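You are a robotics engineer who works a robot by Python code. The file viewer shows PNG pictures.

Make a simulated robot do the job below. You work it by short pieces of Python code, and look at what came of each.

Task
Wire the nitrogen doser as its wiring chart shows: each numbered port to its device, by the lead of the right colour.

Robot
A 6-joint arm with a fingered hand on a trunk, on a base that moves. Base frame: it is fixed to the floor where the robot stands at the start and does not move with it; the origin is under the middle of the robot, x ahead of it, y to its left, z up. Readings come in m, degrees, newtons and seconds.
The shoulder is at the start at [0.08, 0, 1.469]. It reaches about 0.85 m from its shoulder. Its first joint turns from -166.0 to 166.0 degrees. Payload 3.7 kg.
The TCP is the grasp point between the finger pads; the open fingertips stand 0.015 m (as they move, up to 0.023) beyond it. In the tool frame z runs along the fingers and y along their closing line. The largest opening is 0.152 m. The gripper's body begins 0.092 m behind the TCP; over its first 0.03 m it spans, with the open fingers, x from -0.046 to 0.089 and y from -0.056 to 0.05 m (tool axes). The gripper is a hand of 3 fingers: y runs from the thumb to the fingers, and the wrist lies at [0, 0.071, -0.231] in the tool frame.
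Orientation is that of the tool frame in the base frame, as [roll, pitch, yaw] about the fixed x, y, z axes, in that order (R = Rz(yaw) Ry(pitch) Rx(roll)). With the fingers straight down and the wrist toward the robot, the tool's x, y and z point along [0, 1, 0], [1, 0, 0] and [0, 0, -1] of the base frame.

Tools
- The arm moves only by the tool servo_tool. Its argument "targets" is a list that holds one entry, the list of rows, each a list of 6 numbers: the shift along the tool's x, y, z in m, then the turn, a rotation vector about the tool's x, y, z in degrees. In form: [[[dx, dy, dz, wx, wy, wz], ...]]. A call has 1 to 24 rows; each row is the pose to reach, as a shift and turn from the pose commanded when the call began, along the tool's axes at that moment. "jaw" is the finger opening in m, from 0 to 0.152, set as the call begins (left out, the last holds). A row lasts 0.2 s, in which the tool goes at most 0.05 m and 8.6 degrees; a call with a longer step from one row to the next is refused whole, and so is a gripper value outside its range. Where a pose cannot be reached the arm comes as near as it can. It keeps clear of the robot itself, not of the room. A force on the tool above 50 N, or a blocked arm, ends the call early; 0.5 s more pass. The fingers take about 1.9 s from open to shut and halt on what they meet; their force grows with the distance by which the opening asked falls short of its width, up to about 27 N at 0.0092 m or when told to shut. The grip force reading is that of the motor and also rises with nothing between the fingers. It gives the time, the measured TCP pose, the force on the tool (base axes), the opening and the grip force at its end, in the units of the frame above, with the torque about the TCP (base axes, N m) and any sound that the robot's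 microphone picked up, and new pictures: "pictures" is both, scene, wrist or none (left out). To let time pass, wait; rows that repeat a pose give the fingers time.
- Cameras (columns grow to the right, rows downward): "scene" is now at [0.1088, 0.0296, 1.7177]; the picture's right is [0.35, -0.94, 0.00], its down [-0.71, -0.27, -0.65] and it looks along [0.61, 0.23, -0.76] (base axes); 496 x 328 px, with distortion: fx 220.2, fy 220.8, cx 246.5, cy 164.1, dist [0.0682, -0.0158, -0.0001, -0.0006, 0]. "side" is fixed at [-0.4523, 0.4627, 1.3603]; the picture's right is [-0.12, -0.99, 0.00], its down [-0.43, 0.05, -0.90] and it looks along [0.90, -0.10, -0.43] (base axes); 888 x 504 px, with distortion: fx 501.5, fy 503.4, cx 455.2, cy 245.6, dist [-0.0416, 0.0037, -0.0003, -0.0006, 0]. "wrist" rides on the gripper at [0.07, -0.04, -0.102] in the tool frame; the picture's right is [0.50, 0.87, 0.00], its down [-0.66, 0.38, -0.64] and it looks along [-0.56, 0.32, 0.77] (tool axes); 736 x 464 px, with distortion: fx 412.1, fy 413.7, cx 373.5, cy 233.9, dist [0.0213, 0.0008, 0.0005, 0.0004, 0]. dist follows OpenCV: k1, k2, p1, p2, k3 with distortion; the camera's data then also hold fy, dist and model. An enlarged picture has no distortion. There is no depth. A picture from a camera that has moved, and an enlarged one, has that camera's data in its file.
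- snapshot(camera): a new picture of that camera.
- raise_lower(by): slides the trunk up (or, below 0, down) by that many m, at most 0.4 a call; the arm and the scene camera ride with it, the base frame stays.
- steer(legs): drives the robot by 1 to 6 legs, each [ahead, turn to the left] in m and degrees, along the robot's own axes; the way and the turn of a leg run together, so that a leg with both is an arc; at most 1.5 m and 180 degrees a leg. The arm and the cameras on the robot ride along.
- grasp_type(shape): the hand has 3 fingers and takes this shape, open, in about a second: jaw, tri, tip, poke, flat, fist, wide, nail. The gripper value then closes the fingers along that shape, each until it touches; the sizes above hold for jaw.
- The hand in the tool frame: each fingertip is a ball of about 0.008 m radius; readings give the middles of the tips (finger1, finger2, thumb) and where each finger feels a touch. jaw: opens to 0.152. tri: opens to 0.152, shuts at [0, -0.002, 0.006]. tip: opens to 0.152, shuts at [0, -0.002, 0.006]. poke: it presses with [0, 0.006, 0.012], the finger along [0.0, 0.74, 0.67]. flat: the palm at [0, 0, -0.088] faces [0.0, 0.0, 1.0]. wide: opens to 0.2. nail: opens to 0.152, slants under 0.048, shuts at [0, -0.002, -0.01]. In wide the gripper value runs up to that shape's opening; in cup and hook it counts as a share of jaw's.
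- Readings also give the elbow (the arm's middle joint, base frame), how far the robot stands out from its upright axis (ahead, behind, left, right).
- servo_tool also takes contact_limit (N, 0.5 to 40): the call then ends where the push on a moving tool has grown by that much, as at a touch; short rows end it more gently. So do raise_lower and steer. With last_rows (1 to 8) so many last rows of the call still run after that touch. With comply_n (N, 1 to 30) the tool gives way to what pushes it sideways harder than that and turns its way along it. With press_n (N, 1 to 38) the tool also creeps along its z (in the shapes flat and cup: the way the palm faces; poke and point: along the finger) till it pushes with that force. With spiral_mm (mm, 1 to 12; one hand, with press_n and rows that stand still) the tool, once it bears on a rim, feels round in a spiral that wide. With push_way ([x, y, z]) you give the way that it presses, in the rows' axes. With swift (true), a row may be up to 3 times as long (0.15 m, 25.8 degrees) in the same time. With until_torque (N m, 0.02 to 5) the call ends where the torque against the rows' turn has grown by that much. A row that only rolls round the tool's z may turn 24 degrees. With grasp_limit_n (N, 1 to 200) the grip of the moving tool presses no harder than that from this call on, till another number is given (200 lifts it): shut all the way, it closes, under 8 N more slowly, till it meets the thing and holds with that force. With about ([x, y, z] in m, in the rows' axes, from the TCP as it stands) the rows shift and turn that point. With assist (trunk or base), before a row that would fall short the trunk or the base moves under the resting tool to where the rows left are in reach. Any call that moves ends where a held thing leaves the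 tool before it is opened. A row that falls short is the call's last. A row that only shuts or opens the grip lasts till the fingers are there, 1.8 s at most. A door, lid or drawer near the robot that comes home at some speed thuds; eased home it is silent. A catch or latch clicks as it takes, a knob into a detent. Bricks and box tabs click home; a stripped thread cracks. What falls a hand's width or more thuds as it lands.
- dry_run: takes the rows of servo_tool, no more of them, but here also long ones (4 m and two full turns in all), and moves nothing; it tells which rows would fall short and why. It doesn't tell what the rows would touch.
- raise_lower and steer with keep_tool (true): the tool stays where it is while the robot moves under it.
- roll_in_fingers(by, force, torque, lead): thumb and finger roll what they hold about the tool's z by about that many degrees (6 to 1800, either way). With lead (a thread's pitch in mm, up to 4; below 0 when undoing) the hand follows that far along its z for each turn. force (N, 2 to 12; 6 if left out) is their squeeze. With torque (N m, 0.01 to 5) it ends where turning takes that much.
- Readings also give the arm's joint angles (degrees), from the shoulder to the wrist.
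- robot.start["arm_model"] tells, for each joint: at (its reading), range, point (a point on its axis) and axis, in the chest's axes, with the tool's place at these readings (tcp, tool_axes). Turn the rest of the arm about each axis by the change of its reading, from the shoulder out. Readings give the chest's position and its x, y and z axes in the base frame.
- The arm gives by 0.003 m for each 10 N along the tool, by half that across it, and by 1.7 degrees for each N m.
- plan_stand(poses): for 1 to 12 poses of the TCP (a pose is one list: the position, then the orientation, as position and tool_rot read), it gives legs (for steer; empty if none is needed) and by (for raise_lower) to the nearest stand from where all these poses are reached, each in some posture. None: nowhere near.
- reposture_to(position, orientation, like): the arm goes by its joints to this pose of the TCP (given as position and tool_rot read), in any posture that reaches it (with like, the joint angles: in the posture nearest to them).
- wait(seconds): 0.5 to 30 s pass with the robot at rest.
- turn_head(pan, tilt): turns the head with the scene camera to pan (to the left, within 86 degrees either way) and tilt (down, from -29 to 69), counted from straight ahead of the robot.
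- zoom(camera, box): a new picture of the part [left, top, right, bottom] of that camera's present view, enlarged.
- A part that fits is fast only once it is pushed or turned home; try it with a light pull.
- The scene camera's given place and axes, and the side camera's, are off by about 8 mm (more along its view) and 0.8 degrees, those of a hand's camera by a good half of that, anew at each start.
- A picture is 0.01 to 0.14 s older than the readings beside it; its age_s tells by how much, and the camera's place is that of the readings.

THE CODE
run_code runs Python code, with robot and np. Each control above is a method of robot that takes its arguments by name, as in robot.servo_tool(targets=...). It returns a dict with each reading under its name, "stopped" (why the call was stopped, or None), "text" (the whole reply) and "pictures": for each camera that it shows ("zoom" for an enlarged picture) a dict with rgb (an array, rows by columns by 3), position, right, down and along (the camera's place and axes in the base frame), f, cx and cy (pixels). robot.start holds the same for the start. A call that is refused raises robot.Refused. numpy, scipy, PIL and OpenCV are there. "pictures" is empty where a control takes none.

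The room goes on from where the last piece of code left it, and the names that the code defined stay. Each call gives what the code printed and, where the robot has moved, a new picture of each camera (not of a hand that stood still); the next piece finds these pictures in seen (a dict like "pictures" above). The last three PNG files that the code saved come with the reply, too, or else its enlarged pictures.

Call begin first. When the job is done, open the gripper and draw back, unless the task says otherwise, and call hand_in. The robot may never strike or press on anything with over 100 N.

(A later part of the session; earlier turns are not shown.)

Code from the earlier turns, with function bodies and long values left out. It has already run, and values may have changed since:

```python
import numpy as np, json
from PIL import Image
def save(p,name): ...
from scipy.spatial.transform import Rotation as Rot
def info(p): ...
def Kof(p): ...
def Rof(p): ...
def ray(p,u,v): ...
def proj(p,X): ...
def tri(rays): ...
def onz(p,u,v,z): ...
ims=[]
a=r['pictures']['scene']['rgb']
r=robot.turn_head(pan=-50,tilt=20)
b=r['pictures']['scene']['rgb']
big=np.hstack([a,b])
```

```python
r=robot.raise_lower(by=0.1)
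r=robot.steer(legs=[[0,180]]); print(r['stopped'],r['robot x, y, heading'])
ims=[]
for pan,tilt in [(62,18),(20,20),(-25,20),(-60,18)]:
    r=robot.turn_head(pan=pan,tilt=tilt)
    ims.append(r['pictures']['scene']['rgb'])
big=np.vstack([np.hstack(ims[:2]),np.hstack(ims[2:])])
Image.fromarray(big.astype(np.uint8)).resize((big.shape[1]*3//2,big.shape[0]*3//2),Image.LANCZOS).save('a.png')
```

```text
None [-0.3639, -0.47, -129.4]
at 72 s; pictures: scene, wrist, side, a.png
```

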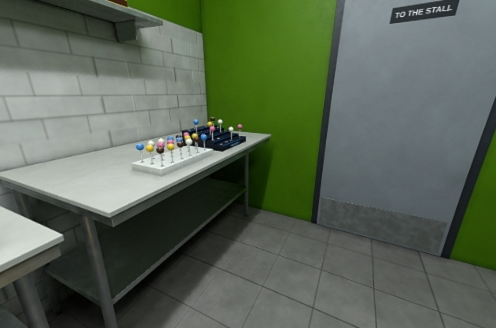

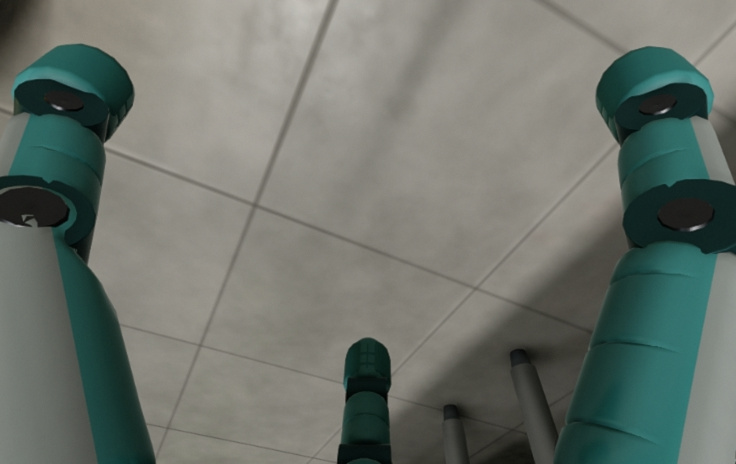

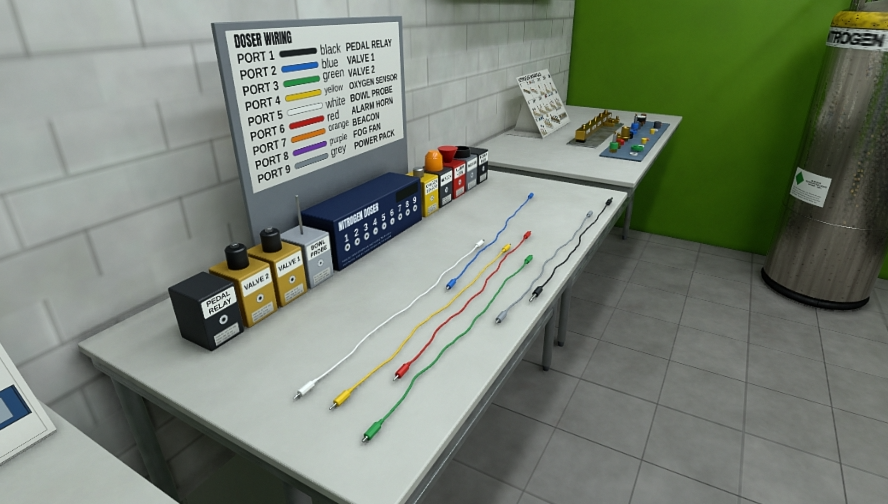

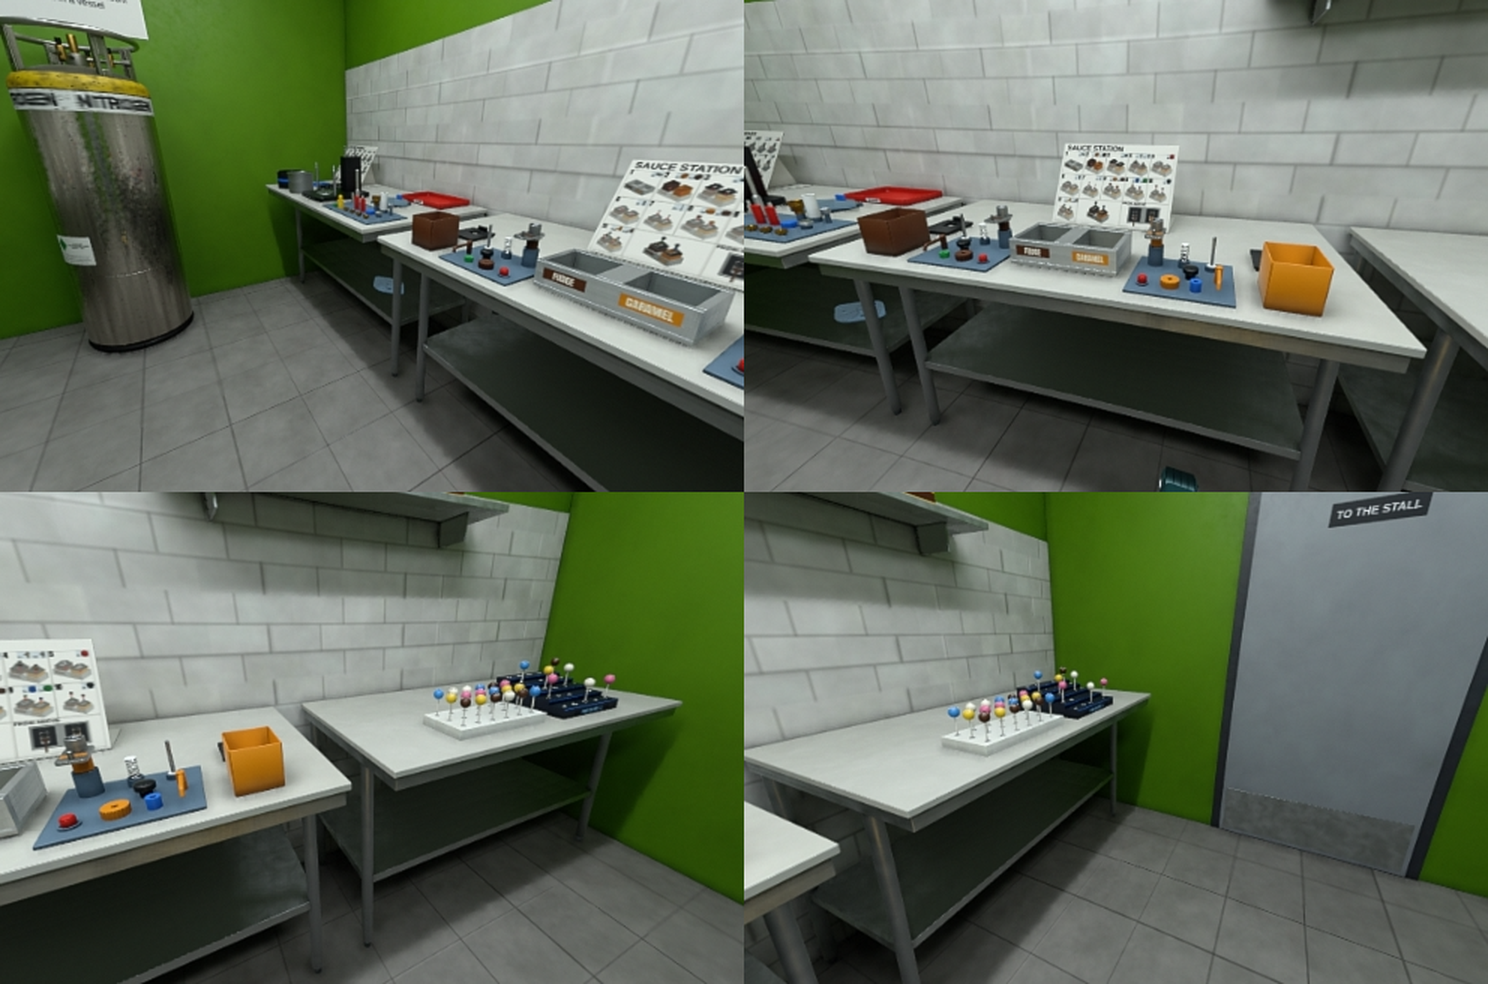

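```python
robot.raise_lower(by=0.4); r=robot.raise_lower(by=0.23); print(r['trunk travel left (down, up)'])
r=robot.turn_head(pan=50,tilt=30)
r=robot.zoom(camera='scene',box=[150,90,330,200]); save(r['pictures']['zoom'],'a.png')
r=robot.turn_head(pan=10,tilt=40)
r=robot.zoom(camera='scene',box=[80,70,380,230]); save(r['pictures']['zoom'],'b.png')
```

```text
[-0.83, 0.01]
at 84 s; pictures: scene, wrist, side, a.png, b.png
```

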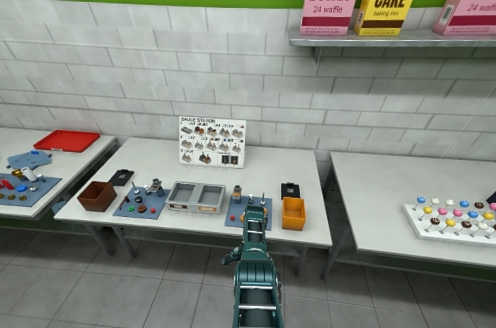

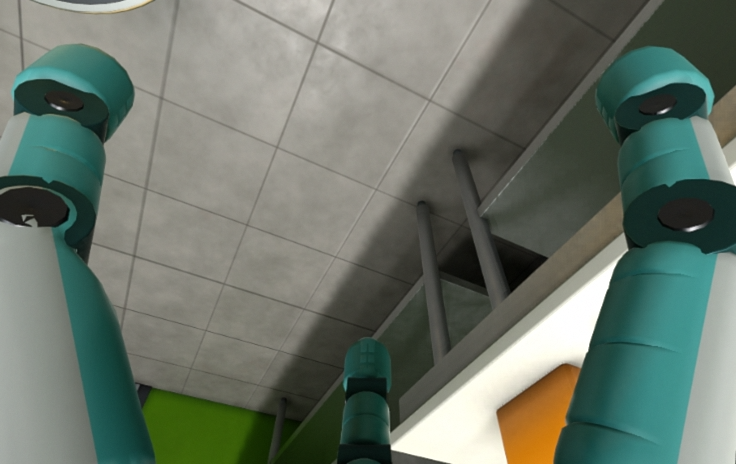

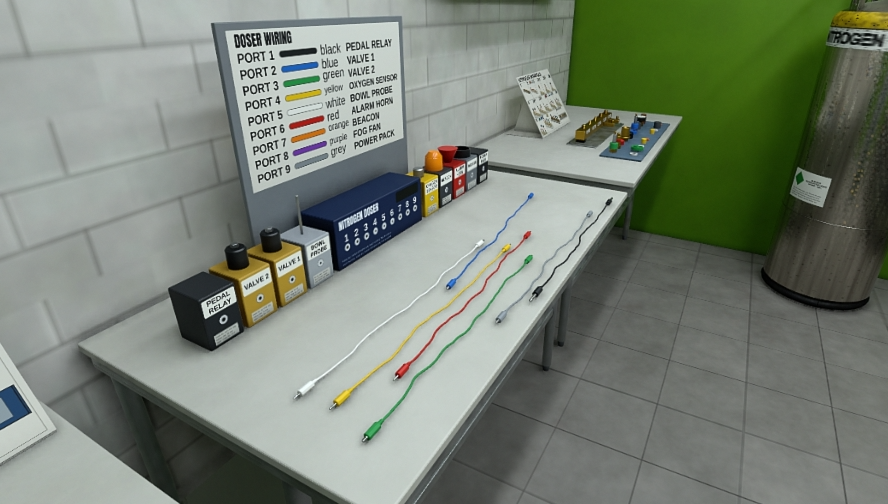

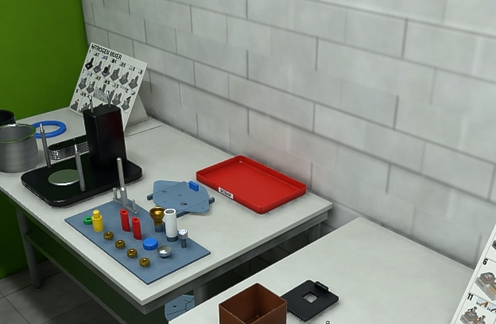

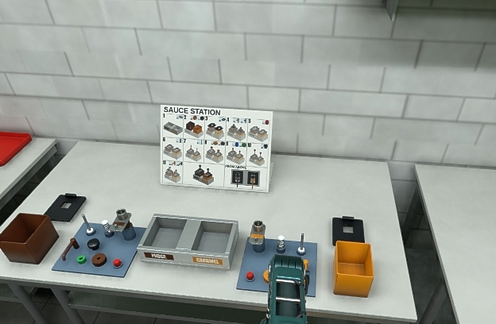

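```python
r=robot.steer(legs=[[0,-177]]); print(r['stopped'],r['robot x, y, heading'])
Z=[[[0,0,0,0,0,0]]]
for sh in ['jaw','tri','tip','nail']:
    r=robot.grasp_type(shape=sh)
    print(sh,r['gripper_width'],r['fingertips'])
    for j in [0.06,0.04,0.025,0.014,0.006,0]:
        r=robot.servo_tool(targets=Z,jaw=j)
        print('  ',j,r['gripper_width'],r['gripper_force'],r['fingertips'])
print(r['text'])
```

```text
None [-0.363, -0.4681, 54.7]
jaw 0.1517 [[0.0733, 0.0421, 0.0063], [-0.073, 0.0416, 0.0061], [-0.0006, -0.0842, 0.0059]]
   0.06 0.0591 0.0 [[0.033, 0.0191, 0.0058], [-0.0324, 0.0194, 0.0064], [0.0003, -0.0381, 0.0063]]
   0.04 0.0384 0.0 [[0.0237, 0.014, 0.0057], [-0.0228, 0.0141, 0.0053], [0.0003, -0.028, 0.0057]]
   0.025 0.0238 0.0 [[0.0164, 0.0087, 0.0066], [-0.0158, 0.009, 0.0064], [0.0005, -0.0199, 0.0061]]
   0.014 0.0152 0.0 [[0.0073, 0.0039, 0.0022], [-0.0076, 0.0034, 0.0027], [0.0002, -0.009, 0.0034]]
   0.006 0.0072 0.0 [[0.0075, 0.0038, 0.0055], [-0.0068, 0.0037, 0.0049], [-0.0001, -0.0086, 0.0051]]
   0 0.0 27.0 [[0.0058, 0.003, 0.0062], [-0.0055, 0.0025, 0.006], [0.0006, -0.006, 0.0062]]
tri 0.1426 [[0.0696, 0.0397, 0.0077], [-0.0686, 0.0399, 0.0081], [0.0004, -0.08, 0.008]]
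   0.06 0.0597 0.1 [[0.0324, 0.0185, 0.0062], [-0.0337, 0.019, 0.0059], [0.0001, -0.0377, 0.006]]
   0.04 0.0395 0.0 [[0.0222, 0.013, 0.0048], [-0.0235, 0.0132, 0.0049], [-0.0007, -0.0264, 0.0065]]
   0.025 0.023 0.0 [[0.0157, 0.0091, 0.0064], [-0.0162, 0.0085, 0.0066], [-0.0002, -0.0194, 0.0056]]
   0.014 0.014 0.0 [[0.012, 0.0074, 0.0055], [-0.0125, 0.0073, 0.0061], [0.0007, -0.0147, 0.0065]]
   0.006 0.0074 0.1 [[0.0061, 0.0034, 0.0046], [-0.0078, 0.0042, 0.0039], [-0.0001, -0.01, 0.0056]]
   0 0.0 27.1 [[0.0047, 0.0025, 0.0072], [-0.0059, 0.0034, 0.0061], [0.0002, -0.0066, 0.0055]]
tip 0.1428 [[0.0655, 0.0377, 0.0087], [-0.0659, 0.0377, 0.0095], [0.0002, -0.0779, 0.0089]]
   0.06 0.0595 0.1 [[0.0337, 0.0196, 0.0058], [-0.0326, 0.0191, 0.0055], [0.0, -0.0386, 0.0054]]
   0.04 0.039 0.0 [[0.0231, 0.0132, 0.0047], [-0.0243, 0.0136, 0.0047], [-0.0004, -0.0273, 0.0062]]
   0.025 0.0241 0.0 [[0.0116, 0.0077, 0.0028], [-0.0124, 0.0088, 0.0029], [-0.0001, -0.0155, 0.0039]]
   0.014 0.0153 0.1 [[0.0087, 0.0037, 0.003], [-0.0078, 0.005, 0.0034], [-0.001, -0.0117, 0.0032]]
   0.006 0.0077 0.1 [[0.007, 0.0044, 0.0041], [-0.0067, 0.0042, 0.0043], [0.0002, -0.0105, 0.005]]
   0 0.0 27.2 [[0.0062, 0.0035, 0.0066], [-0.0058, 0.0031, 0.0049], [0.0002, -0.0063, 0.0059]]
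nail 0.1394 [[0.067, 0.0389, 0.0091], [-0.0671, 0.0386, 0.0097], [-0.0002, -0.0768, 0.009]]
   0.06 0.0591 0.0 [[0.0323, 0.0193, -0.0022], [-0.0316, 0.0188, -0.0019], [0.0001, -0.0386, -0.001]]
   0.04 0.0396 0.0 [[0.0248, 0.0137, -0.0091], [-0.0239, 0.0136, -0.0093], [-0.0002, -0.029, -0.0098]]
   0.025 0.0244 0.0 [[0.0167, 0.0098, -0.0096], [-0.0172, 0.0106, -0.0103], [0.0004, -0.0211, -0.0101]]
   0.014 0.0121 0.0 [[0.0089, 0.0052, -0.0135], [-0.0094, 0.0058, -0.0119], [0.0006, -0.0135, -0.0116]]
   0.006 0.0068 0.1 [[0.0091, 0.0048, -0.0108], [-0.0092, 0.0052, -0.0091], [-0.0002, -0.0115, -0.0098]]
   0 0.0001 26.3 [[0.0059, 0.003, -0.01], [-0.0061, 0.003, -0.0114], [-0.0003, -0.0057, -0.0113]]
t: 126.8
position: [-0.1332, -0.0239, 0.8986]
tool_rot: [179.9, 0.1, 144.6]
contact_force: [-0.2, -0.7, -0.1]
mean force: [-0.1, -0.09, -0.02]
moment: [-0.01, 0.0, -0.03]
gripper_width: 0.0001
gripper_force: 26.3
shape: nail
fingertips: [[0.0059, 0.003, -0.01], [-0.0061, 0.003, -0.0114], [-0.0003, -0.0057, -0.0113]]
joint angles: [-8.7, 39.9, 0.0, 35.8, 6.2, -115.3, 9.3]
elbow: [-0.2018, -0.1818, 1.2281]
joints allow a turn about the tool's z of: [160.0, -180.0]
trunk travel left (down, up): [-0.828, 0.012]
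robot x, y, heading: [-0.363, -0.4681, 54.8]
stands out: [0.62, 0.268, 0.304, 0.304]
chest position: [-0.3599, -0.4684, 1.4689]
chest axes: [[0.5794, 0.815, 0.0], [-0.815, 0.5794, 0.0], [0.0, 0.0001, 1.0]]
head pan, tilt: [10.1, 39.9]
at 127 s; pictures: scene, wrist, side
```

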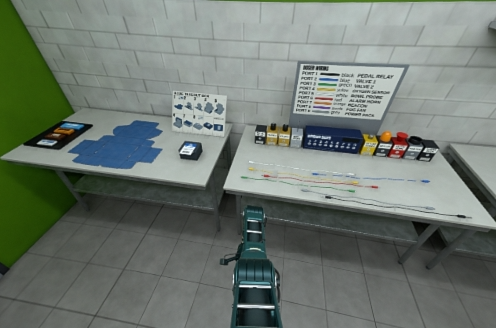

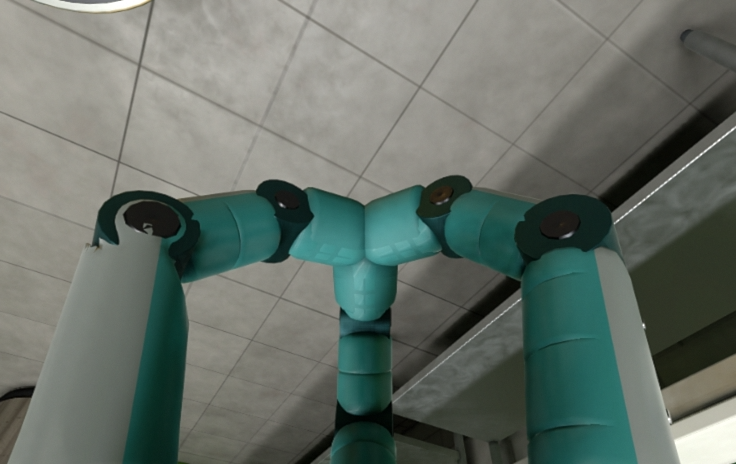

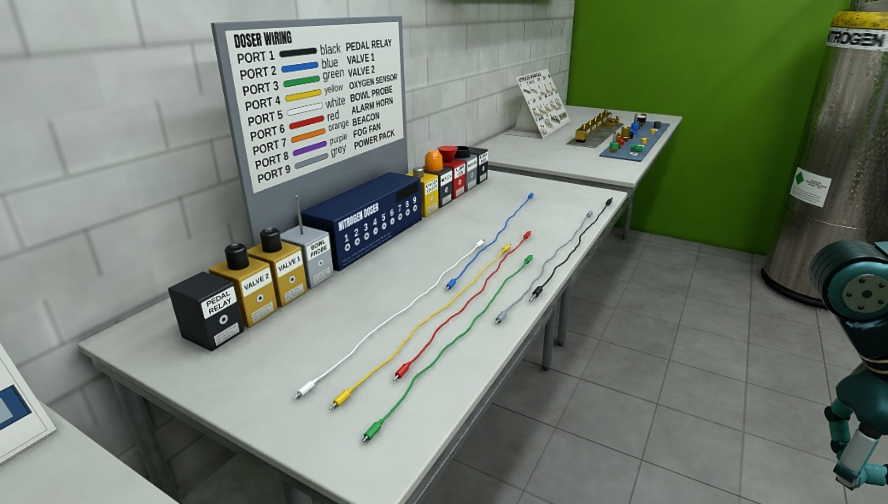

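```python
ST={'r':r}
def upd(r):
    ST['r']=r; return r
def pose(r=None):
    r=r or ST['r']
    return np.array(r['position'],float), Rot.from_euler('xyz',r['tool_rot'],degrees=True).as_matrix()
TH=np.radians(53.7)
def setframe(th):
    global TH,RT
    TH=th
    RT=np.array([[np.sin(th),np.cos(th),0],[-np.cos(th),np.sin(th),0],[0,0,1]])  # columns u,v,z in base
setframe(TH)
def W(p): return RT@np.asarray(p,float)
def T(p): return RT.T@np.asarray(p,float)
def rows_to(p0,R0,p1,R1,ds=0.04,da=7.5,nmin=1):
    d=R0.T@(p1-p0); w=Rot.from_matrix(R0.T@R1).as_rotvec(degrees=True)
    n=int(max(nmin,np.ceil(np.linalg.norm(d)/ds),np.ceil(np.linalg.norm(w)/da)))
    return [list(map(float,np.r_[d,w]*(i+1)/n)) for i in range(n)]
def brief(r):
    p,R=pose(r)
    s=f"t={r['t']} T={T(p)} F={T(r['contact_force']).round(1)} w={r['gripper_width']} gf={r['gripper_force']} J={r['joint angles']}"
    if r['stopped']: s+=f" STOP:{r['stopped']}"
    return s
def goto(pT,RTool=None,ds=0.04,da=7.5,nmin=1,quiet=False,**kw):
    """pT, RTool in table frame"""
    for it in range(6):
        p0,R0=pose(); p1=W(pT); R1=R0 if RTool is None else RT@RTool
        rows=rows_to(p0,R0,p1,R1,ds,da,nmin)
        r=upd(robot.servo_tool(targets=[rows[:24]],**kw))
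        if len(rows)<=24 or r['stopped']: break
    if not quiet or r['stopped']: print(brief(r))
    return r
def jaw(j,n=1,**kw):
    return upd(robot.servo_tool(targets=[[[0,0,0,0,0,0]]*n],jaw=j,**kw))
def poseT():
    p,R=pose(); return T(p),RT.T@R
r=upd(robot.grasp_type(shape='jaw'))
r=jaw(0.02)
p,R=poseT(); print(p,R)
r=goto(p+[0,0,0.15])
print(r['text'])
```

```text
[-0.0932 -0.0981  0.8986] [[-0.9999 -0.0157  0.0017]
 [-0.0157  0.9999  0.0018]
 [-0.0017  0.0017 -1.    ]]
t=131.4 T=[-0.0956 -0.0967  0.9001] F=[ 0.1 -0.3  0.7] w=0.0215 gf=0.0 J=[-8.7, 40.1, 0.0, 35.6, 6.2, -115.2, 9.3]
t: 131.4
position: [-0.1343, -0.0213, 0.9001]
tool_rot: [179.9, 0.1, 144.6]
contact_force: [-0.1, -0.3, 0.7]
moment: [0.01, 0.01, 0.0]
gripper_width: 0.0215
gripper_force: 0.0
shape: jaw
fingertips: [[0.0156, 0.0094, 0.0053], [-0.0161, 0.0087, 0.0056], [0.0004, -0.0182, 0.0062]]
joint angles: [-8.7, 40.1, 0.0, 35.6, 6.2, -115.2, 9.3]
elbow: [-0.2018, -0.1818, 1.2281]
out of reach, approached as far as the arm can: row 1 (row 1: joint 5 at its end (1 is at the shoulder); short by 0.037 m and 0.0 degrees)
joints allow a turn about the tool's z of: [160.0, -180.0]
trunk travel left (down, up): [-0.828, 0.012]
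robot x, y, heading: [-0.363, -0.4681, 54.8]
stands out: [0.621, 0.268, 0.304, 0.304]
chest position: [-0.3598, -0.4683, 1.4688]
chest axes: [[0.5794, 0.815, -0.0001], [-0.815, 0.5794, 0.0], [0.0, 0.0001, 1.0]]
head pan, tilt: [10.1, 39.9]
at 131 s; pictures: scene, wrist, side
```

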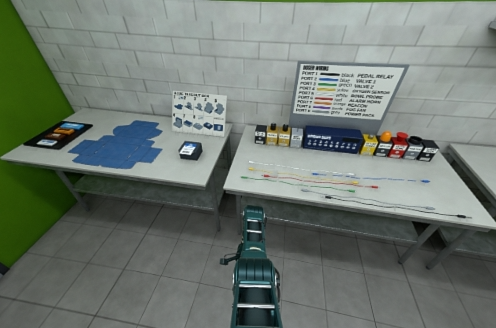

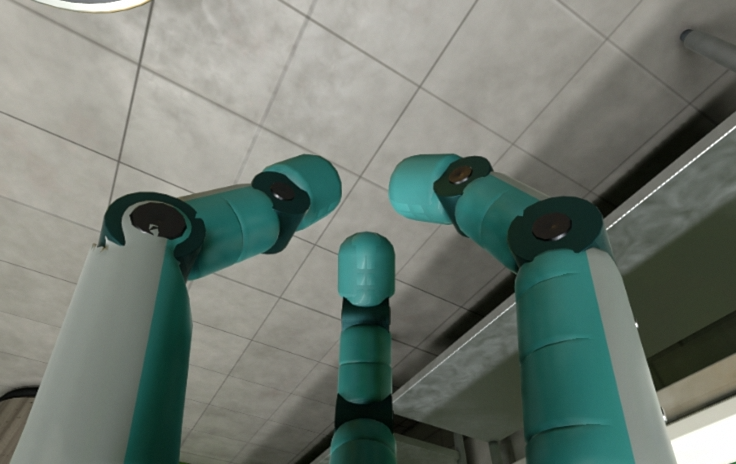

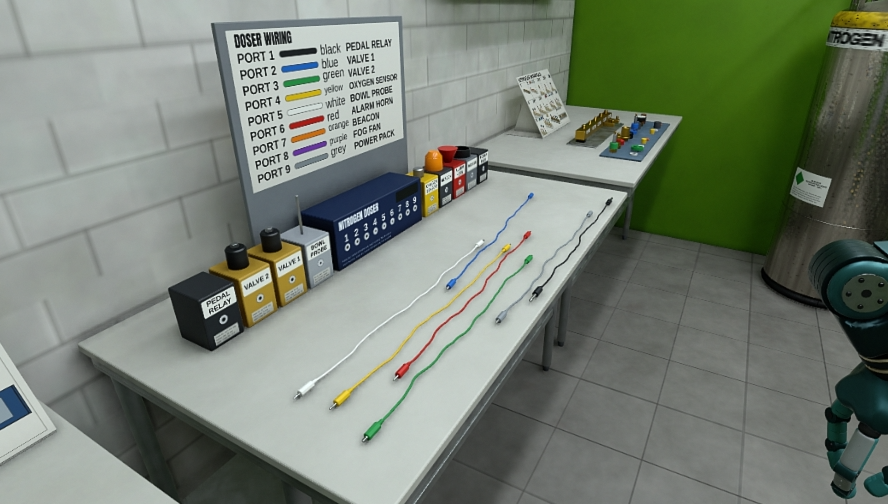

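```python
from scipy.optimize import least_squares
AM=robot.start['arm_model']
JI=[0,1,3,4,5,6]
AX=[np.array(AM['axis'][i])/np.linalg.norm(AM['axis'][i]) for i in JI]; PT=[np.array(AM['point'][i]) for i in JI]
Q0=np.array([AM['at'][i] for i in JI]); LO=np.array([AM['range'][i][0] for i in JI]); HI=np.array([AM['range'][i][1] for i in JI])
TCP0=np.array(AM['tcp']); RT0=np.array(AM['tool_axes']).T
def rod(a,t):
    K=np.array([[0,-a[2],a[1]],[a[2],0,-a[0]],[-a[1],a[0],0]]); return np.eye(3)+np.sin(t)*K+(1-np.cos(t))*K@K
def fk(q,full=False):
    R=np.eye(3);t=np.zeros(3);pts=[];axs=[]
    for a,p,d in zip(AX,PT,np.radians(q-Q0)):
        pts.append(R@p+t);axs.append(R@a)
        Ri=rod(a,d); t=t+R@(p-Ri@p); R=R@Ri
    if full: return R@TCP0+t,R@RT0,np.array(pts),np.array(axs)
    return R@TCP0+t,R@RT0
def q6(r=None):
    r=r or ST['r']; return np.array([r['joint angles'][i] for i in JI])
def chest(r=None):
    r=r or ST['r']; return np.array(r['chest position']),np.array(r['chest axes']).T
def ik(pc,Rc,q,it=60):
    q=np.array(q,float)
    for _ in range(it):
        p,R,pts,axs=fk(q,True)
        e=np.r_[pc-p,0.3*Rot.from_matrix(Rc@R.T).as_rotvec()]
        if np.linalg.norm(e)<1e-4: break
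        J=np.vstack([np.cross(axs,p-pts).T,0.3*axs.T])
        dq=np.degrees(np.linalg.solve(J.T@J+1e-4*np.eye(6),J.T@e))
        m=np.abs(dq).max()
        if m>25: dq*=25/m
        q=np.clip(q+dq,LO,HI)
    return q,np.linalg.norm(e)
c,Rc=chest(); p,R=fk(q6()); print(c+Rc@p,pose()[0]); print(Rc@R-pose()[1])
p,R,pts,axs=fk(np.zeros(6),True); print(p);print(R);print(pts);print(axs)
```

```text
[-0.1336 -0.0215  0.9011] [-0.1343 -0.0213  0.9001]
[[ 0.     -0.     -0.0028]
 [-0.     -0.      0.0005]
 [ 0.0026 -0.0012 -0.    ]]
[ 0.1739 -0.0001 -0.825 ]
[[-0.0002  0.7661  0.6427]
 [ 1.      0.0002  0.    ]
 [-0.0001  0.6427 -0.7661]]
[[ 0.0799  0.      0.0983]
 [ 0.0799  0.      0.0001]
 [ 0.115   0.     -0.3412]
 [ 0.0799 -0.     -0.425 ]
 [ 0.0799 -0.0001 -0.6029]
 [ 0.0799 -0.0001 -0.673 ]]
[[ 0.      0.     -1.    ]
 [ 0.0001 -1.      0.    ]
 [ 0.0001 -1.      0.    ]
 [-0.0001 -0.     -1.    ]
 [ 0.0001 -1.      0.0001]
 [-0.0001 -0.0001 -1.    ]]
at 131 s; pictures: none, as the robot has not moved
```

```python
def q7(q): return [float(q[0]),float(q[1]),0.0,float(q[2]),float(q[3]),float(q[4]),float(q[5])]
def toq(q,quiet=False):
    c,Rc=chest(); p,R=fk(np.array(q,float))
    r=upd(robot.reposture_to(position=list(map(float,c+Rc@p)),orientation=list(map(float,Rot.from_matrix(Rc@R).as_euler('xyz',degrees=True))),like=q7(q)))
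    if not quiet: print(brief(r))
    return r
q=np.array([0,30,65,0,-105,0.]); print(fk(q))
r=toq(q)
def baseT(r=None):
    r=r or ST['r']; x,y,h=r['robot x, y, heading']; p=T([x,y,0]); return p[0],p[1],h-np.degrees(TH)
print(baseT())
u,v,h=baseT()
du,dv=0.30-u,-0.03-v
a=-np.degrees(np.arctan2(du,dv))
r=upd(robot.steer(legs=[[0,a-h],[float(np.hypot(du,dv)),0],[0,-a]])); print(brief(r),baseT())
r=upd(robot.turn_head(pan=0,tilt=50))
```

```text
(array([ 0.5987, -0.    , -0.5251]), array([[-0.0001,  0.8661,  0.5   ],
       [ 1.    ,  0.0001,  0.0001],
       [ 0.    ,  0.5   , -0.8661]]))
t=132.8 T=[-0.021   0.0091  0.9431] F=[0.3 0.2 0.4] w=0.0215 gf=0.1 J=[0.0, 30.1, 0.0, 65.1, 0.0, -105.2, -0.1]
(np.float64(-0.015430597460296602), np.float64(-0.5921558128246469), np.float64(1.0999999999999943))
t=139.7 T=[0.3027 0.5592 0.944 ] F=[-0.9  0.5  0.4] w=0.0215 gf=0.1 J=[0.0, 30.0, 0.0, 65.3, -0.1, -105.3, -0.1] (np.float64(0.3004822717501716), np.float64(-0.03947067726624458), np.float64(-0.30000000000000426))
at 141 s; pictures: scene, wrist, side
```

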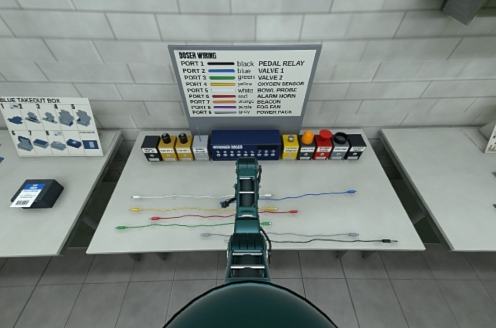

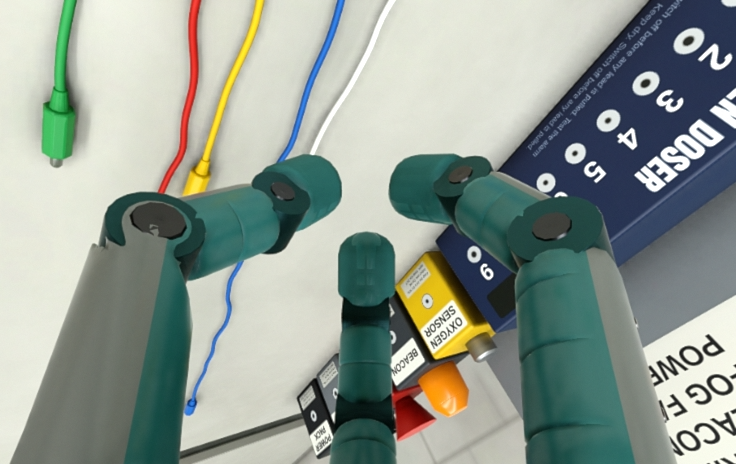

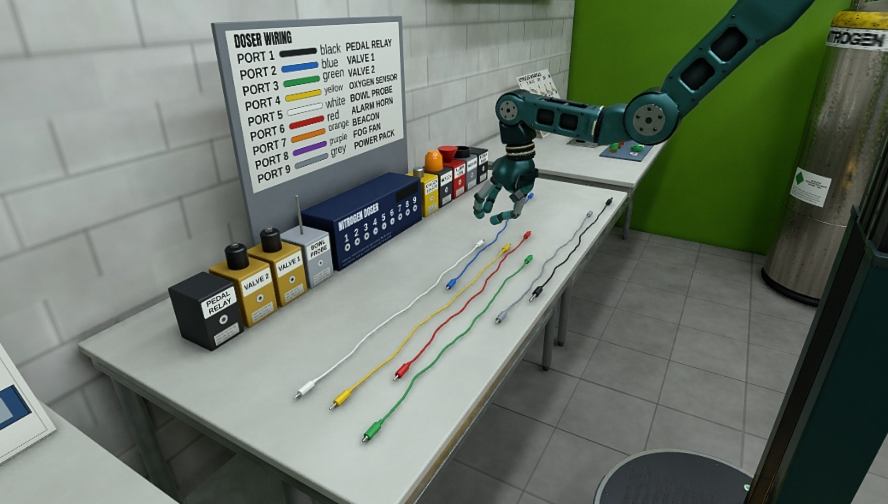

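```python
r=robot.zoom(camera='wrist',box=[0,70,140,190]); save(r['pictures']['zoom'],'a.png'); ZW=r['pictures']['zoom']
r=robot.zoom(camera='side',box=[430,130,600,230]); save(r['pictures']['zoom'],'b.png')
r=robot.zoom(camera='side',box=[280,360,430,450]); save(r['pictures']['zoom'],'c.png')
```

```text
at 141 s; pictures: a.png, b.png, c.png
```

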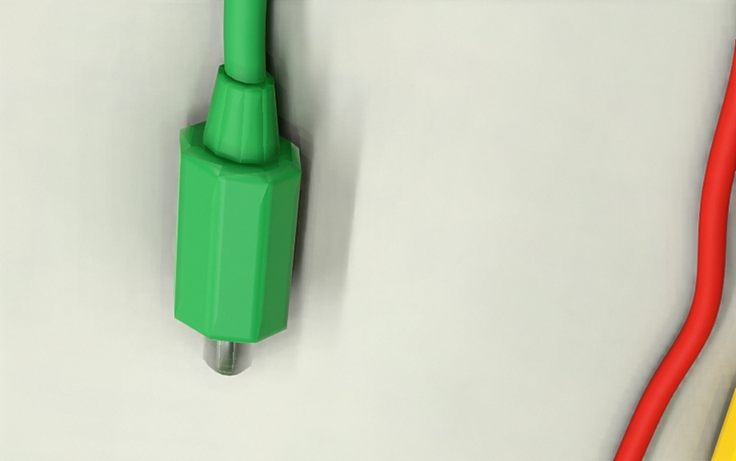

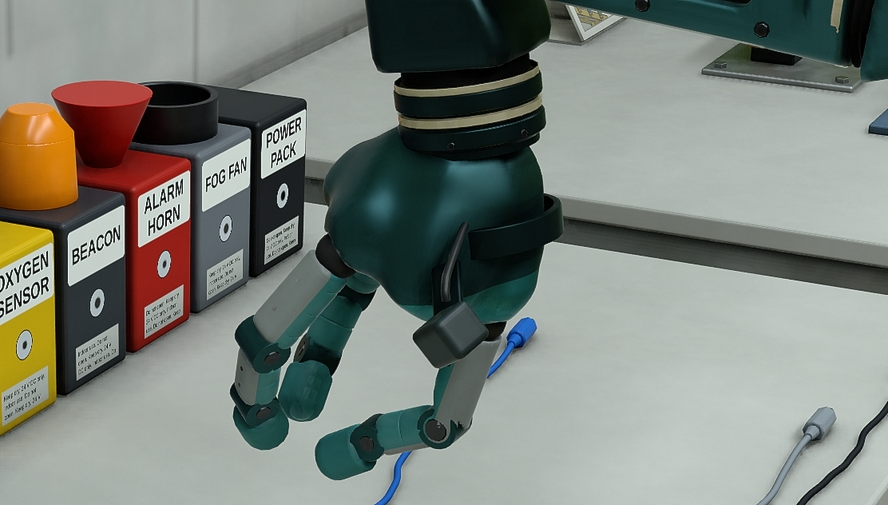

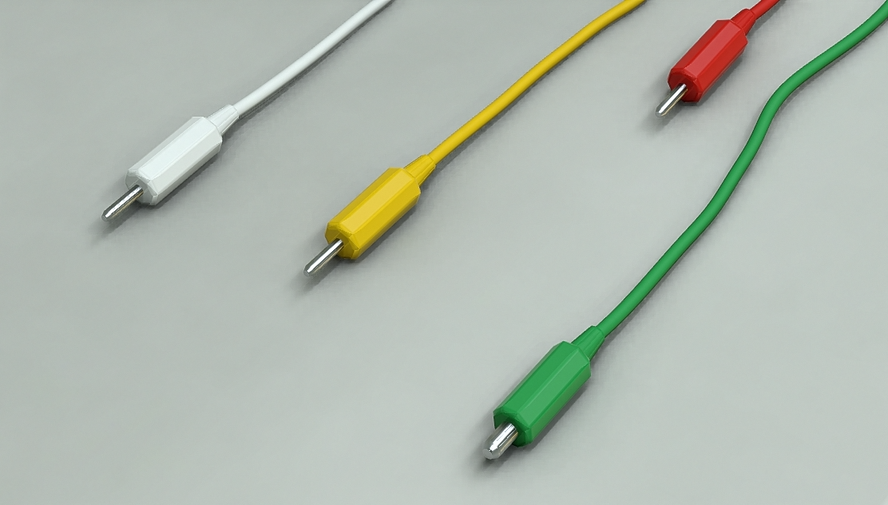

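```python
def toolcam(p,r=None):
    """picture with camera pose expressed in the tool frame"""
    t,R=pose(r); q=dict(p)
    q['position']=R.T@(np.array(p['position'])-t)
    for k in('right','down','along'): q[k]=R.T@np.array(p[k])
    return q
def tabcam(p):
    q=dict(p)
    for k in('position','right','down','along'): q[k]=T(p[k])
    return q
def onplane(p,u,v,n,d):
    o,w=ray(p,u,v); n=np.array(n,float); return o+w*(d-o@n)/(w@n)
r=upd(robot.snapshot(camera='wrist')); P=r['pictures']['wrist']; print(r['text'])
tc=toolcam(P); print(info(tc))
for nm,uv in [('knuckle',(155,218)),('dip',(283,192))]:
    print('thumb',nm,onplane(tc,*uv,[1,0,0],0.009))
for nm,uv in [('knuckle',(550,225)),('dip',(459,176))]:
    X=onplane(tc,*uv,[0.5,-0.866,0],0.009); print('f1',nm,X,X@[0.866,0.5,0])
print(proj(tc,r['fingertips']))
z=tabcam(ZW)
for nm,uv,zz in [('rear top l',(222,178),0.817),('rear top r',(268,180),0.817),('front top l',(212,340),0.817),('front top r',(255,342),0.817),('side l',(176,318),0.812),('side r',(287,327),0.812),('tip',(227,374),0.809),('relief',(247,78),0.812)]:
    print(nm,onz(z,*uv,zz))
```

```text
taken
Traceback (most recent call last):
  File "code17", line 14, in <module>
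    tc=toolcam(P); print(info(tc))
  File "code17", line 3, in toolcam
    t,R=pose(r); q=dict(p)
        ~~~~^^^
  File "code13", line 6, in pose
    return np.array(r['position'],float), Rot.from_euler('xyz',r['tool_rot'],degrees=True).as_matrix()
                    ~^^^^^^^^^^^^
KeyError: 'position'
at 141 s; pictures: none, as the robot has not moved
```

```python
def upd(r):
    if 'position' in r: ST['r']=r
    return r
r=upd(robot.wait(seconds=0.5)); print(r['text'])
tc=toolcam(P); print(info(tc))
for nm,uv in [('knuckle',(155,218)),('dip',(283,192))]:
    print('thumb',nm,onplane(tc,*uv,[1,0,0],0.009))
for nm,uv in [('knuckle',(550,225)),('dip',(459,176))]:
    X=onplane(tc,*uv,[0.5,-0.866,0],0.009); print('f1',nm,X,X@[0.866,0.5,0])
print(proj(tc,r['fingertips']))
z=tabcam(ZW)
for nm,uv,zz in [('rear top l',(222,178),0.817),('rear top r',(268,180),0.817),('front top l',(212,340),0.817),('front top r',(255,342),0.817),('side l',(176,318),0.812),('side r',(287,327),0.812),('tip',(227,374),0.809),('relief',(247,78),0.812)]:
    print(nm,onz(z,*uv,zz))
```

```text
t: 141.3
position: [0.5748, 0.2713, 0.9438]
tool_rot: [150.1, 0.1, 143.6]
contact_force: [0.1, -0.3, 0.3]
mean force: [-0.04, -0.26, -0.12]
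moment: [-0.02, 0.0, -0.01]
gripper_width: 0.0215
gripper_force: 0.1
shape: jaw
fingertips: [[0.0156, 0.0094, 0.0053], [-0.0161, 0.0087, 0.0056], [0.0004, -0.0182, 0.0062]]
joint angles: [0.0, 30.0, 0.0, 65.3, -0.1, -105.3, 0.0]
elbow: [0.3865, 0.0136, 1.1892]
trunk travel left (down, up): [-0.828, 0.012]
robot x, y, heading: [0.2188, -0.2097, 53.4]
stands out: [0.625, 0.268, 0.304, 0.304]
chest position: [0.2199, -0.2105, 1.468]
chest axes: [[0.5951, 0.8037, 0.0], [-0.8037, 0.5951, 0.0], [0.0001, 0.0, 1.0]]
head pan, tilt: [-0.1, 50.1]
{'position': array([ 0.0686, -0.0402, -0.1018]), 'right': array([ 0.4991,  0.8665, -0.0007]), 'down': array([-0.6632,  0.3815, -0.644 ]), 'along': array([-0.5578,  0.322 ,  0.765 ]), 'f': 412.1, 'cx': 373.5, 'cy': 233.9, 'fy': 413.7, 'dist': array([0.0213, 0.0008, 0.0005, 0.0004, 0.    ]), 'model': 'radial', 'age_s': 0.047}
thumb knuckle [ 0.009  -0.0514 -0.0426]
thumb dip [ 0.009  -0.0309 -0.0193]
f1 knuckle [ 0.0424  0.0141 -0.04  ] 0.043710002102478815
f1 dip [ 0.0304  0.0072 -0.0115] 0.02990671653984902
[[426.649  185.4836]
 [373.4917 250.0108]
 [324.8463 182.2707]]
rear top l [0.3748 0.4889 0.817 ]
rear top r [0.3741 0.4932 0.817 ]
front top l [0.3996 0.4893 0.817 ]
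front top r [0.3992 0.4936 0.817 ]
side l [0.4008 0.4859 0.812 ]
side r [0.4003 0.4973 0.812 ]
tip [0.412  0.4918 0.809 ]
relief [0.364  0.4908 0.812 ]
at 141 s; pictures: scene, wrist, side
```

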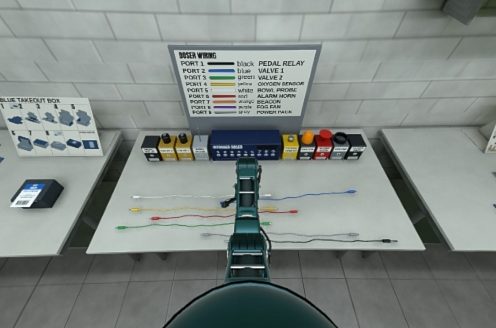

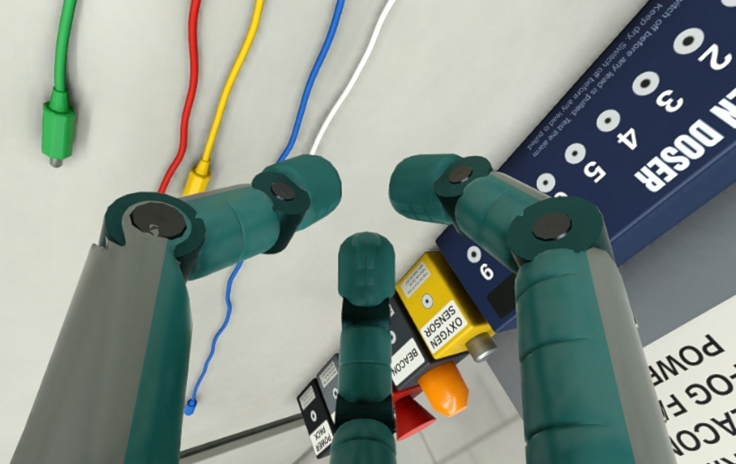

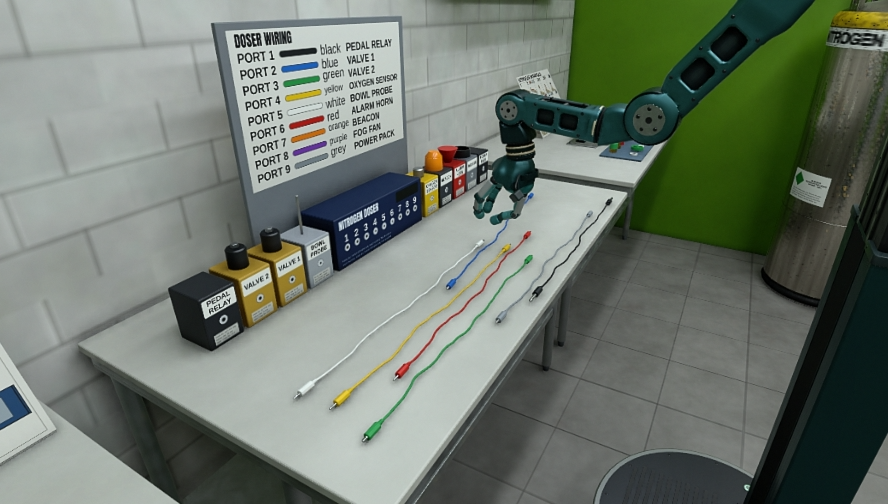

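```python
sc=tabcam(seen['scene'])
for uv in [(87,252),(445,251),(140,131),(366,131)]: print(onz(sc,*uv,0.805))
ET={'f1':np.array([np.sqrt(3)/2,0.5,0]),'th':np.array([0,-1.,0]),'f2':np.array([-np.sqrt(3)/2,0.5,0])}
def Rg(yaw,phi,third='f1'):
    a=np.radians(yaw);f=np.radians(phi)
    d=np.array([np.cos(a),np.sin(a),0]);Zv=np.array([0,0,1.])
    z=d*np.sin(f)-Zv*np.cos(f); e=d*np.cos(f)+Zv*np.sin(f)
    et=ET[third]; zt=np.array([0,0,1.])
    return np.array([e,np.cross(z,e),z]).T@np.array([et,np.cross(zt,et),zt])
def chestT(bu,bv,h,zc):
    a=np.radians(90+h); Rc=np.array([[np.cos(a),-np.sin(a),0],[np.sin(a),np.cos(a),0],[0,0,1]])
    return np.array([bu,bv,zc]),Rc
WT=None
_p,_R,_pts,_ax=fk(np.zeros(6),True); WT=_R.T@(_pts[4]-_p); RZ=_R.copy()
L1v=_pts[2]-_pts[1]; L2v=_pts[4]-_pts[2]
def ik_all(pc,Rc_):
    """analytic: chest-frame pose -> list of joint solutions (not limit checked)"""
    w=pc+Rc_@WT-np.array([0.0799,0,0]); q1=-np.arctan2(w[1],w[0]); rr=np.hypot(w[0],w[1]); D=np.hypot(rr,w[2])
    l1=np.hypot(L1v[0],L1v[2]); l2=np.hypot(L2v[0],L2v[2]); a1=np.arctan2(L1v[0],-L1v[2]); a2=np.arctan2(L2v[0],-L2v[2])
    if D>l1+l2: return []
    g=np.arccos(np.clip((D*D-l1*l1-l2*l2)/(2*l1*l2),-1,1))
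    q3=g+a1-a2; q2=np.arctan2(rr,-w[2])-np.arctan2(l2*np.sin(g),l1+l2*np.cos(g))-a1
    R3=rod(np.array([0,0,-1.]),q1)@rod(np.array([0,-1.,0]),q2+q3)
    M=R3.T@Rc_@RZ.T
    a,b,c=Rot.from_matrix(M).as_euler('ZYZ')
    out=[]
    for aa,bb,cc in[(a,b,c),(a+np.pi,-b,c+np.pi)]:
        q=np.degrees([q1,q2,q3,-aa,-bb,-cc]); q=(q+180)%360-180; out.append(q)
    return out
def margin(q): return float(np.minimum(q-LO,HI-q).min())
def sols(pT,RTl,base):
    c,Rc=chestT(*base); return [q for q in ik_all(Rc.T@(np.array(pT)-c),Rc.T@RTl)]
p,R=poseT(); print(sols(p,R,(*baseT(),1.468)),q6())
for third in ['f1','th','f2']:
    print(third)
    for nm,pT,yaw in [('pickR',(0.45,0.55,0.815),0),('pickL',(0.15,0.55,0.815),180),('ins',(0.3,0.83,0.855),90)]:
        for zc in (1.2,1.35):
            print('  ',nm,zc,[(q.round(0),round(margin(q))) for q in sols(pT,Rg(yaw,50,third),(0.3,0.1,0,zc))])
```

```text
[-0.324   0.3894  0.805 ]
[1.0816 0.3888 0.805 ]
[-0.3374  1.0997  0.805 ]
[1.0286 1.0918 0.805 ]
[array([  -0.1529,   30.0091,   65.2284,   -0.1064, -105.3342,   -0.0481]), array([ -0.1529,  30.0091,  65.2284, 179.8936, 105.3342, 179.9519])] [   0.    30.    65.3   -0.1 -105.3    0. ]
f1
   pickR 1.2 [(array([ -1.,   7., 119., -23., -89., 128.]), 26), (array([ -1.,   7., 119., 157.,  89., -52.]), -34)]
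   pickR 1.35 [(array([ -1.,   2.,  92., -27., -60., 142.]), 30), (array([ -1.,   2.,  92., 153.,  60., -38.]), -5)]
   pickL 1.2 [(array([   1.,   26.,   90.,   42., -146.,  -17.]), -31), (array([   1.,   26.,   90., -138.,  146.,  163.]), -91)]
   pickL 1.35 [(array([   1.,   25.,   59.,   25., -118.,  -41.]), -3), (array([   1.,   25.,   59., -155.,  118.,  139.]), -63)]
   ins 1.2 [(array([  7.,  40.,  73.,  37., -90.,  45.]), 25), (array([   7.,   40.,   73., -143.,   90., -135.]), -35)]
   ins 1.35 [(array([  7.,  41.,  38.,  42., -64.,  23.]), 36), (array([   7.,   41.,   38., -138.,   64., -157.]), -9)]
th
   pickR 1.2 [(array([ -11.,   14.,   91.,  -93., -101., -105.]), 14), (array([-11.,  14.,  91.,  87., 101.,  75.]), -46)]
   pickR 1.35 [(array([ -11.,   20.,   48.,  -86., -100.,  -67.]), 15), (array([-11.,  20.,  48.,  94., 100., 113.]), -45)]
   pickL 1.2 [(array([  11.,   14.,   91.,   93., -101.,  105.]), 14), (array([ 11.,  14.,  91., -87., 101., -75.]), -46)]
   pickL 1.35 [(array([  11.,   20.,   48.,   86., -100.,   67.]), 15), (array([  11.,   20.,   48.,  -94.,  100., -113.]), -45)]
   ins 1.2 [(array([   0.,   24.,   85.,    0.,  -18., -180.]), -8), (array([   0.,   24.,   85., -180.,   18.,    0.]), -16)]
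   ins 1.35 [(array([  0.,  28.,  44., 180., -18.,   0.]), -16), (array([   0.,   28.,   44.,   -0.,   18., -180.]), -8)]
f2
   pickR 1.2 [(array([  -1.,   26.,   90.,  -42., -146.,   17.]), -31), (array([  -1.,   26.,   90.,  138.,  146., -163.]), -91)]
   pickR 1.35 [(array([  -1.,   25.,   59.,  -25., -118.,   41.]), -3), (array([  -1.,   25.,   59.,  155.,  118., -139.]), -63)]
   pickL 1.2 [(array([   1.,    7.,  119.,   23.,  -89., -128.]), 26), (array([   1.,    7.,  119., -157.,   89.,   52.]), -34)]
   pickL 1.35 [(array([   1.,    2.,   92.,   27.,  -60., -142.]), 30), (array([   1.,    2.,   92., -153.,   60.,   38.]), -5)]
   ins 1.2 [(array([ -7.,  40.,  73., -37., -90., -45.]), 25), (array([ -7.,  40.,  73., 143.,  90., 135.]), -35)]
   ins 1.35 [(array([ -7.,  41.,  38., -42., -64., -23.]), 36), (array([ -7.,  41.,  38., 138.,  64., 157.]), -9)]
at 141 s; pictures: none, as the robot has not moved
```

```python
def curbase():
    c,Rc=chest(); return T(c),RT.T@Rc
def qat(pT,RTl,qref,base=None):
    c,Rc=base if base is not None else curbase()
    s=ik_all(Rc.T@(np.array(pT)-c),Rc.T@RTl)
    if not s: return None
    return min(s,key=lambda q:np.abs(q-qref).max())
def path_margin(p1,R1,p0=None,R0=None,q=None,base=None,n=20):
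    if p0 is None: p0,R0=poseT(); q=q6()
    w=Rot.from_matrix(R0.T@R1).as_rotvec(); m=999; jump=0
    for s in np.linspace(0,1,n+1)[1:]:
        qn=qat(p0+(np.array(p1)-p0)*s,R0@Rot.from_rotvec(w*s).as_matrix(),q,base)
        if qn is None: return -999,999,q
        jump=max(jump,np.abs(qn-q).max()); q=qn; m=min(m,margin(q))
    return m,jump,q
def go(pT,RTl=None,**kw):
    R1=poseT()[1] if RTl is None else RTl
    m,j,q=path_margin(pT,R1)
    if m<1 or j>40: raise RuntimeError(f'path bad margin {m:.1f} jump {j:.1f} q {q}')
    r=goto(pT,RTl,**kw)
    if 'out of reach' in r['text']:
        print([l for l in r['text'].split('\n') if 'out of reach' in l]); raise RuntimeError('fell short')
    return r
# draw hand up/back a bit, then drive nearer with the tool kept in place
r=upd(robot.steer(legs=[[0.14,0]],keep_tool=False)) if False else None
r=go([0.30,0.52,0.97],Rg(90,50,'f1'))
r=upd(robot.steer(legs=[[0.13,0]])); print(brief(r),baseT())
r=upd(robot.raise_lower(by=-0.10,keep_tool=True)); print(brief(r),curbase()[0])
```

```text
t=143.5 T=[0.3009 0.5206 0.9705] F=[0.5 0.3 0.2] w=0.0215 gf=0.1 J=[10.3, 5.6, 0.0, 95.2, 38.4, -82.5, 35.4]
t=145.0 T=[0.3018 0.6495 0.9717] F=[ 0.8  0.2 -0.1] w=0.0215 gf=0.0 J=[10.3, 5.5, 0.0, 95.2, 38.4, -82.5, 35.2] (np.float64(0.3002246278215238), np.float64(0.09347846195475992), np.float64(-0.10000000000000142))
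t=146.9 T=[0.3013 0.6535 0.9696] F=[0.3 0.1 0.2] w=0.0215 gf=0.1 J=[10.3, 9.3, 0.0, 112.2, 38.5, -98.9, 48.1] [0.3016 0.093  1.3697]
at 147 s; pictures: scene, wrist, side
```

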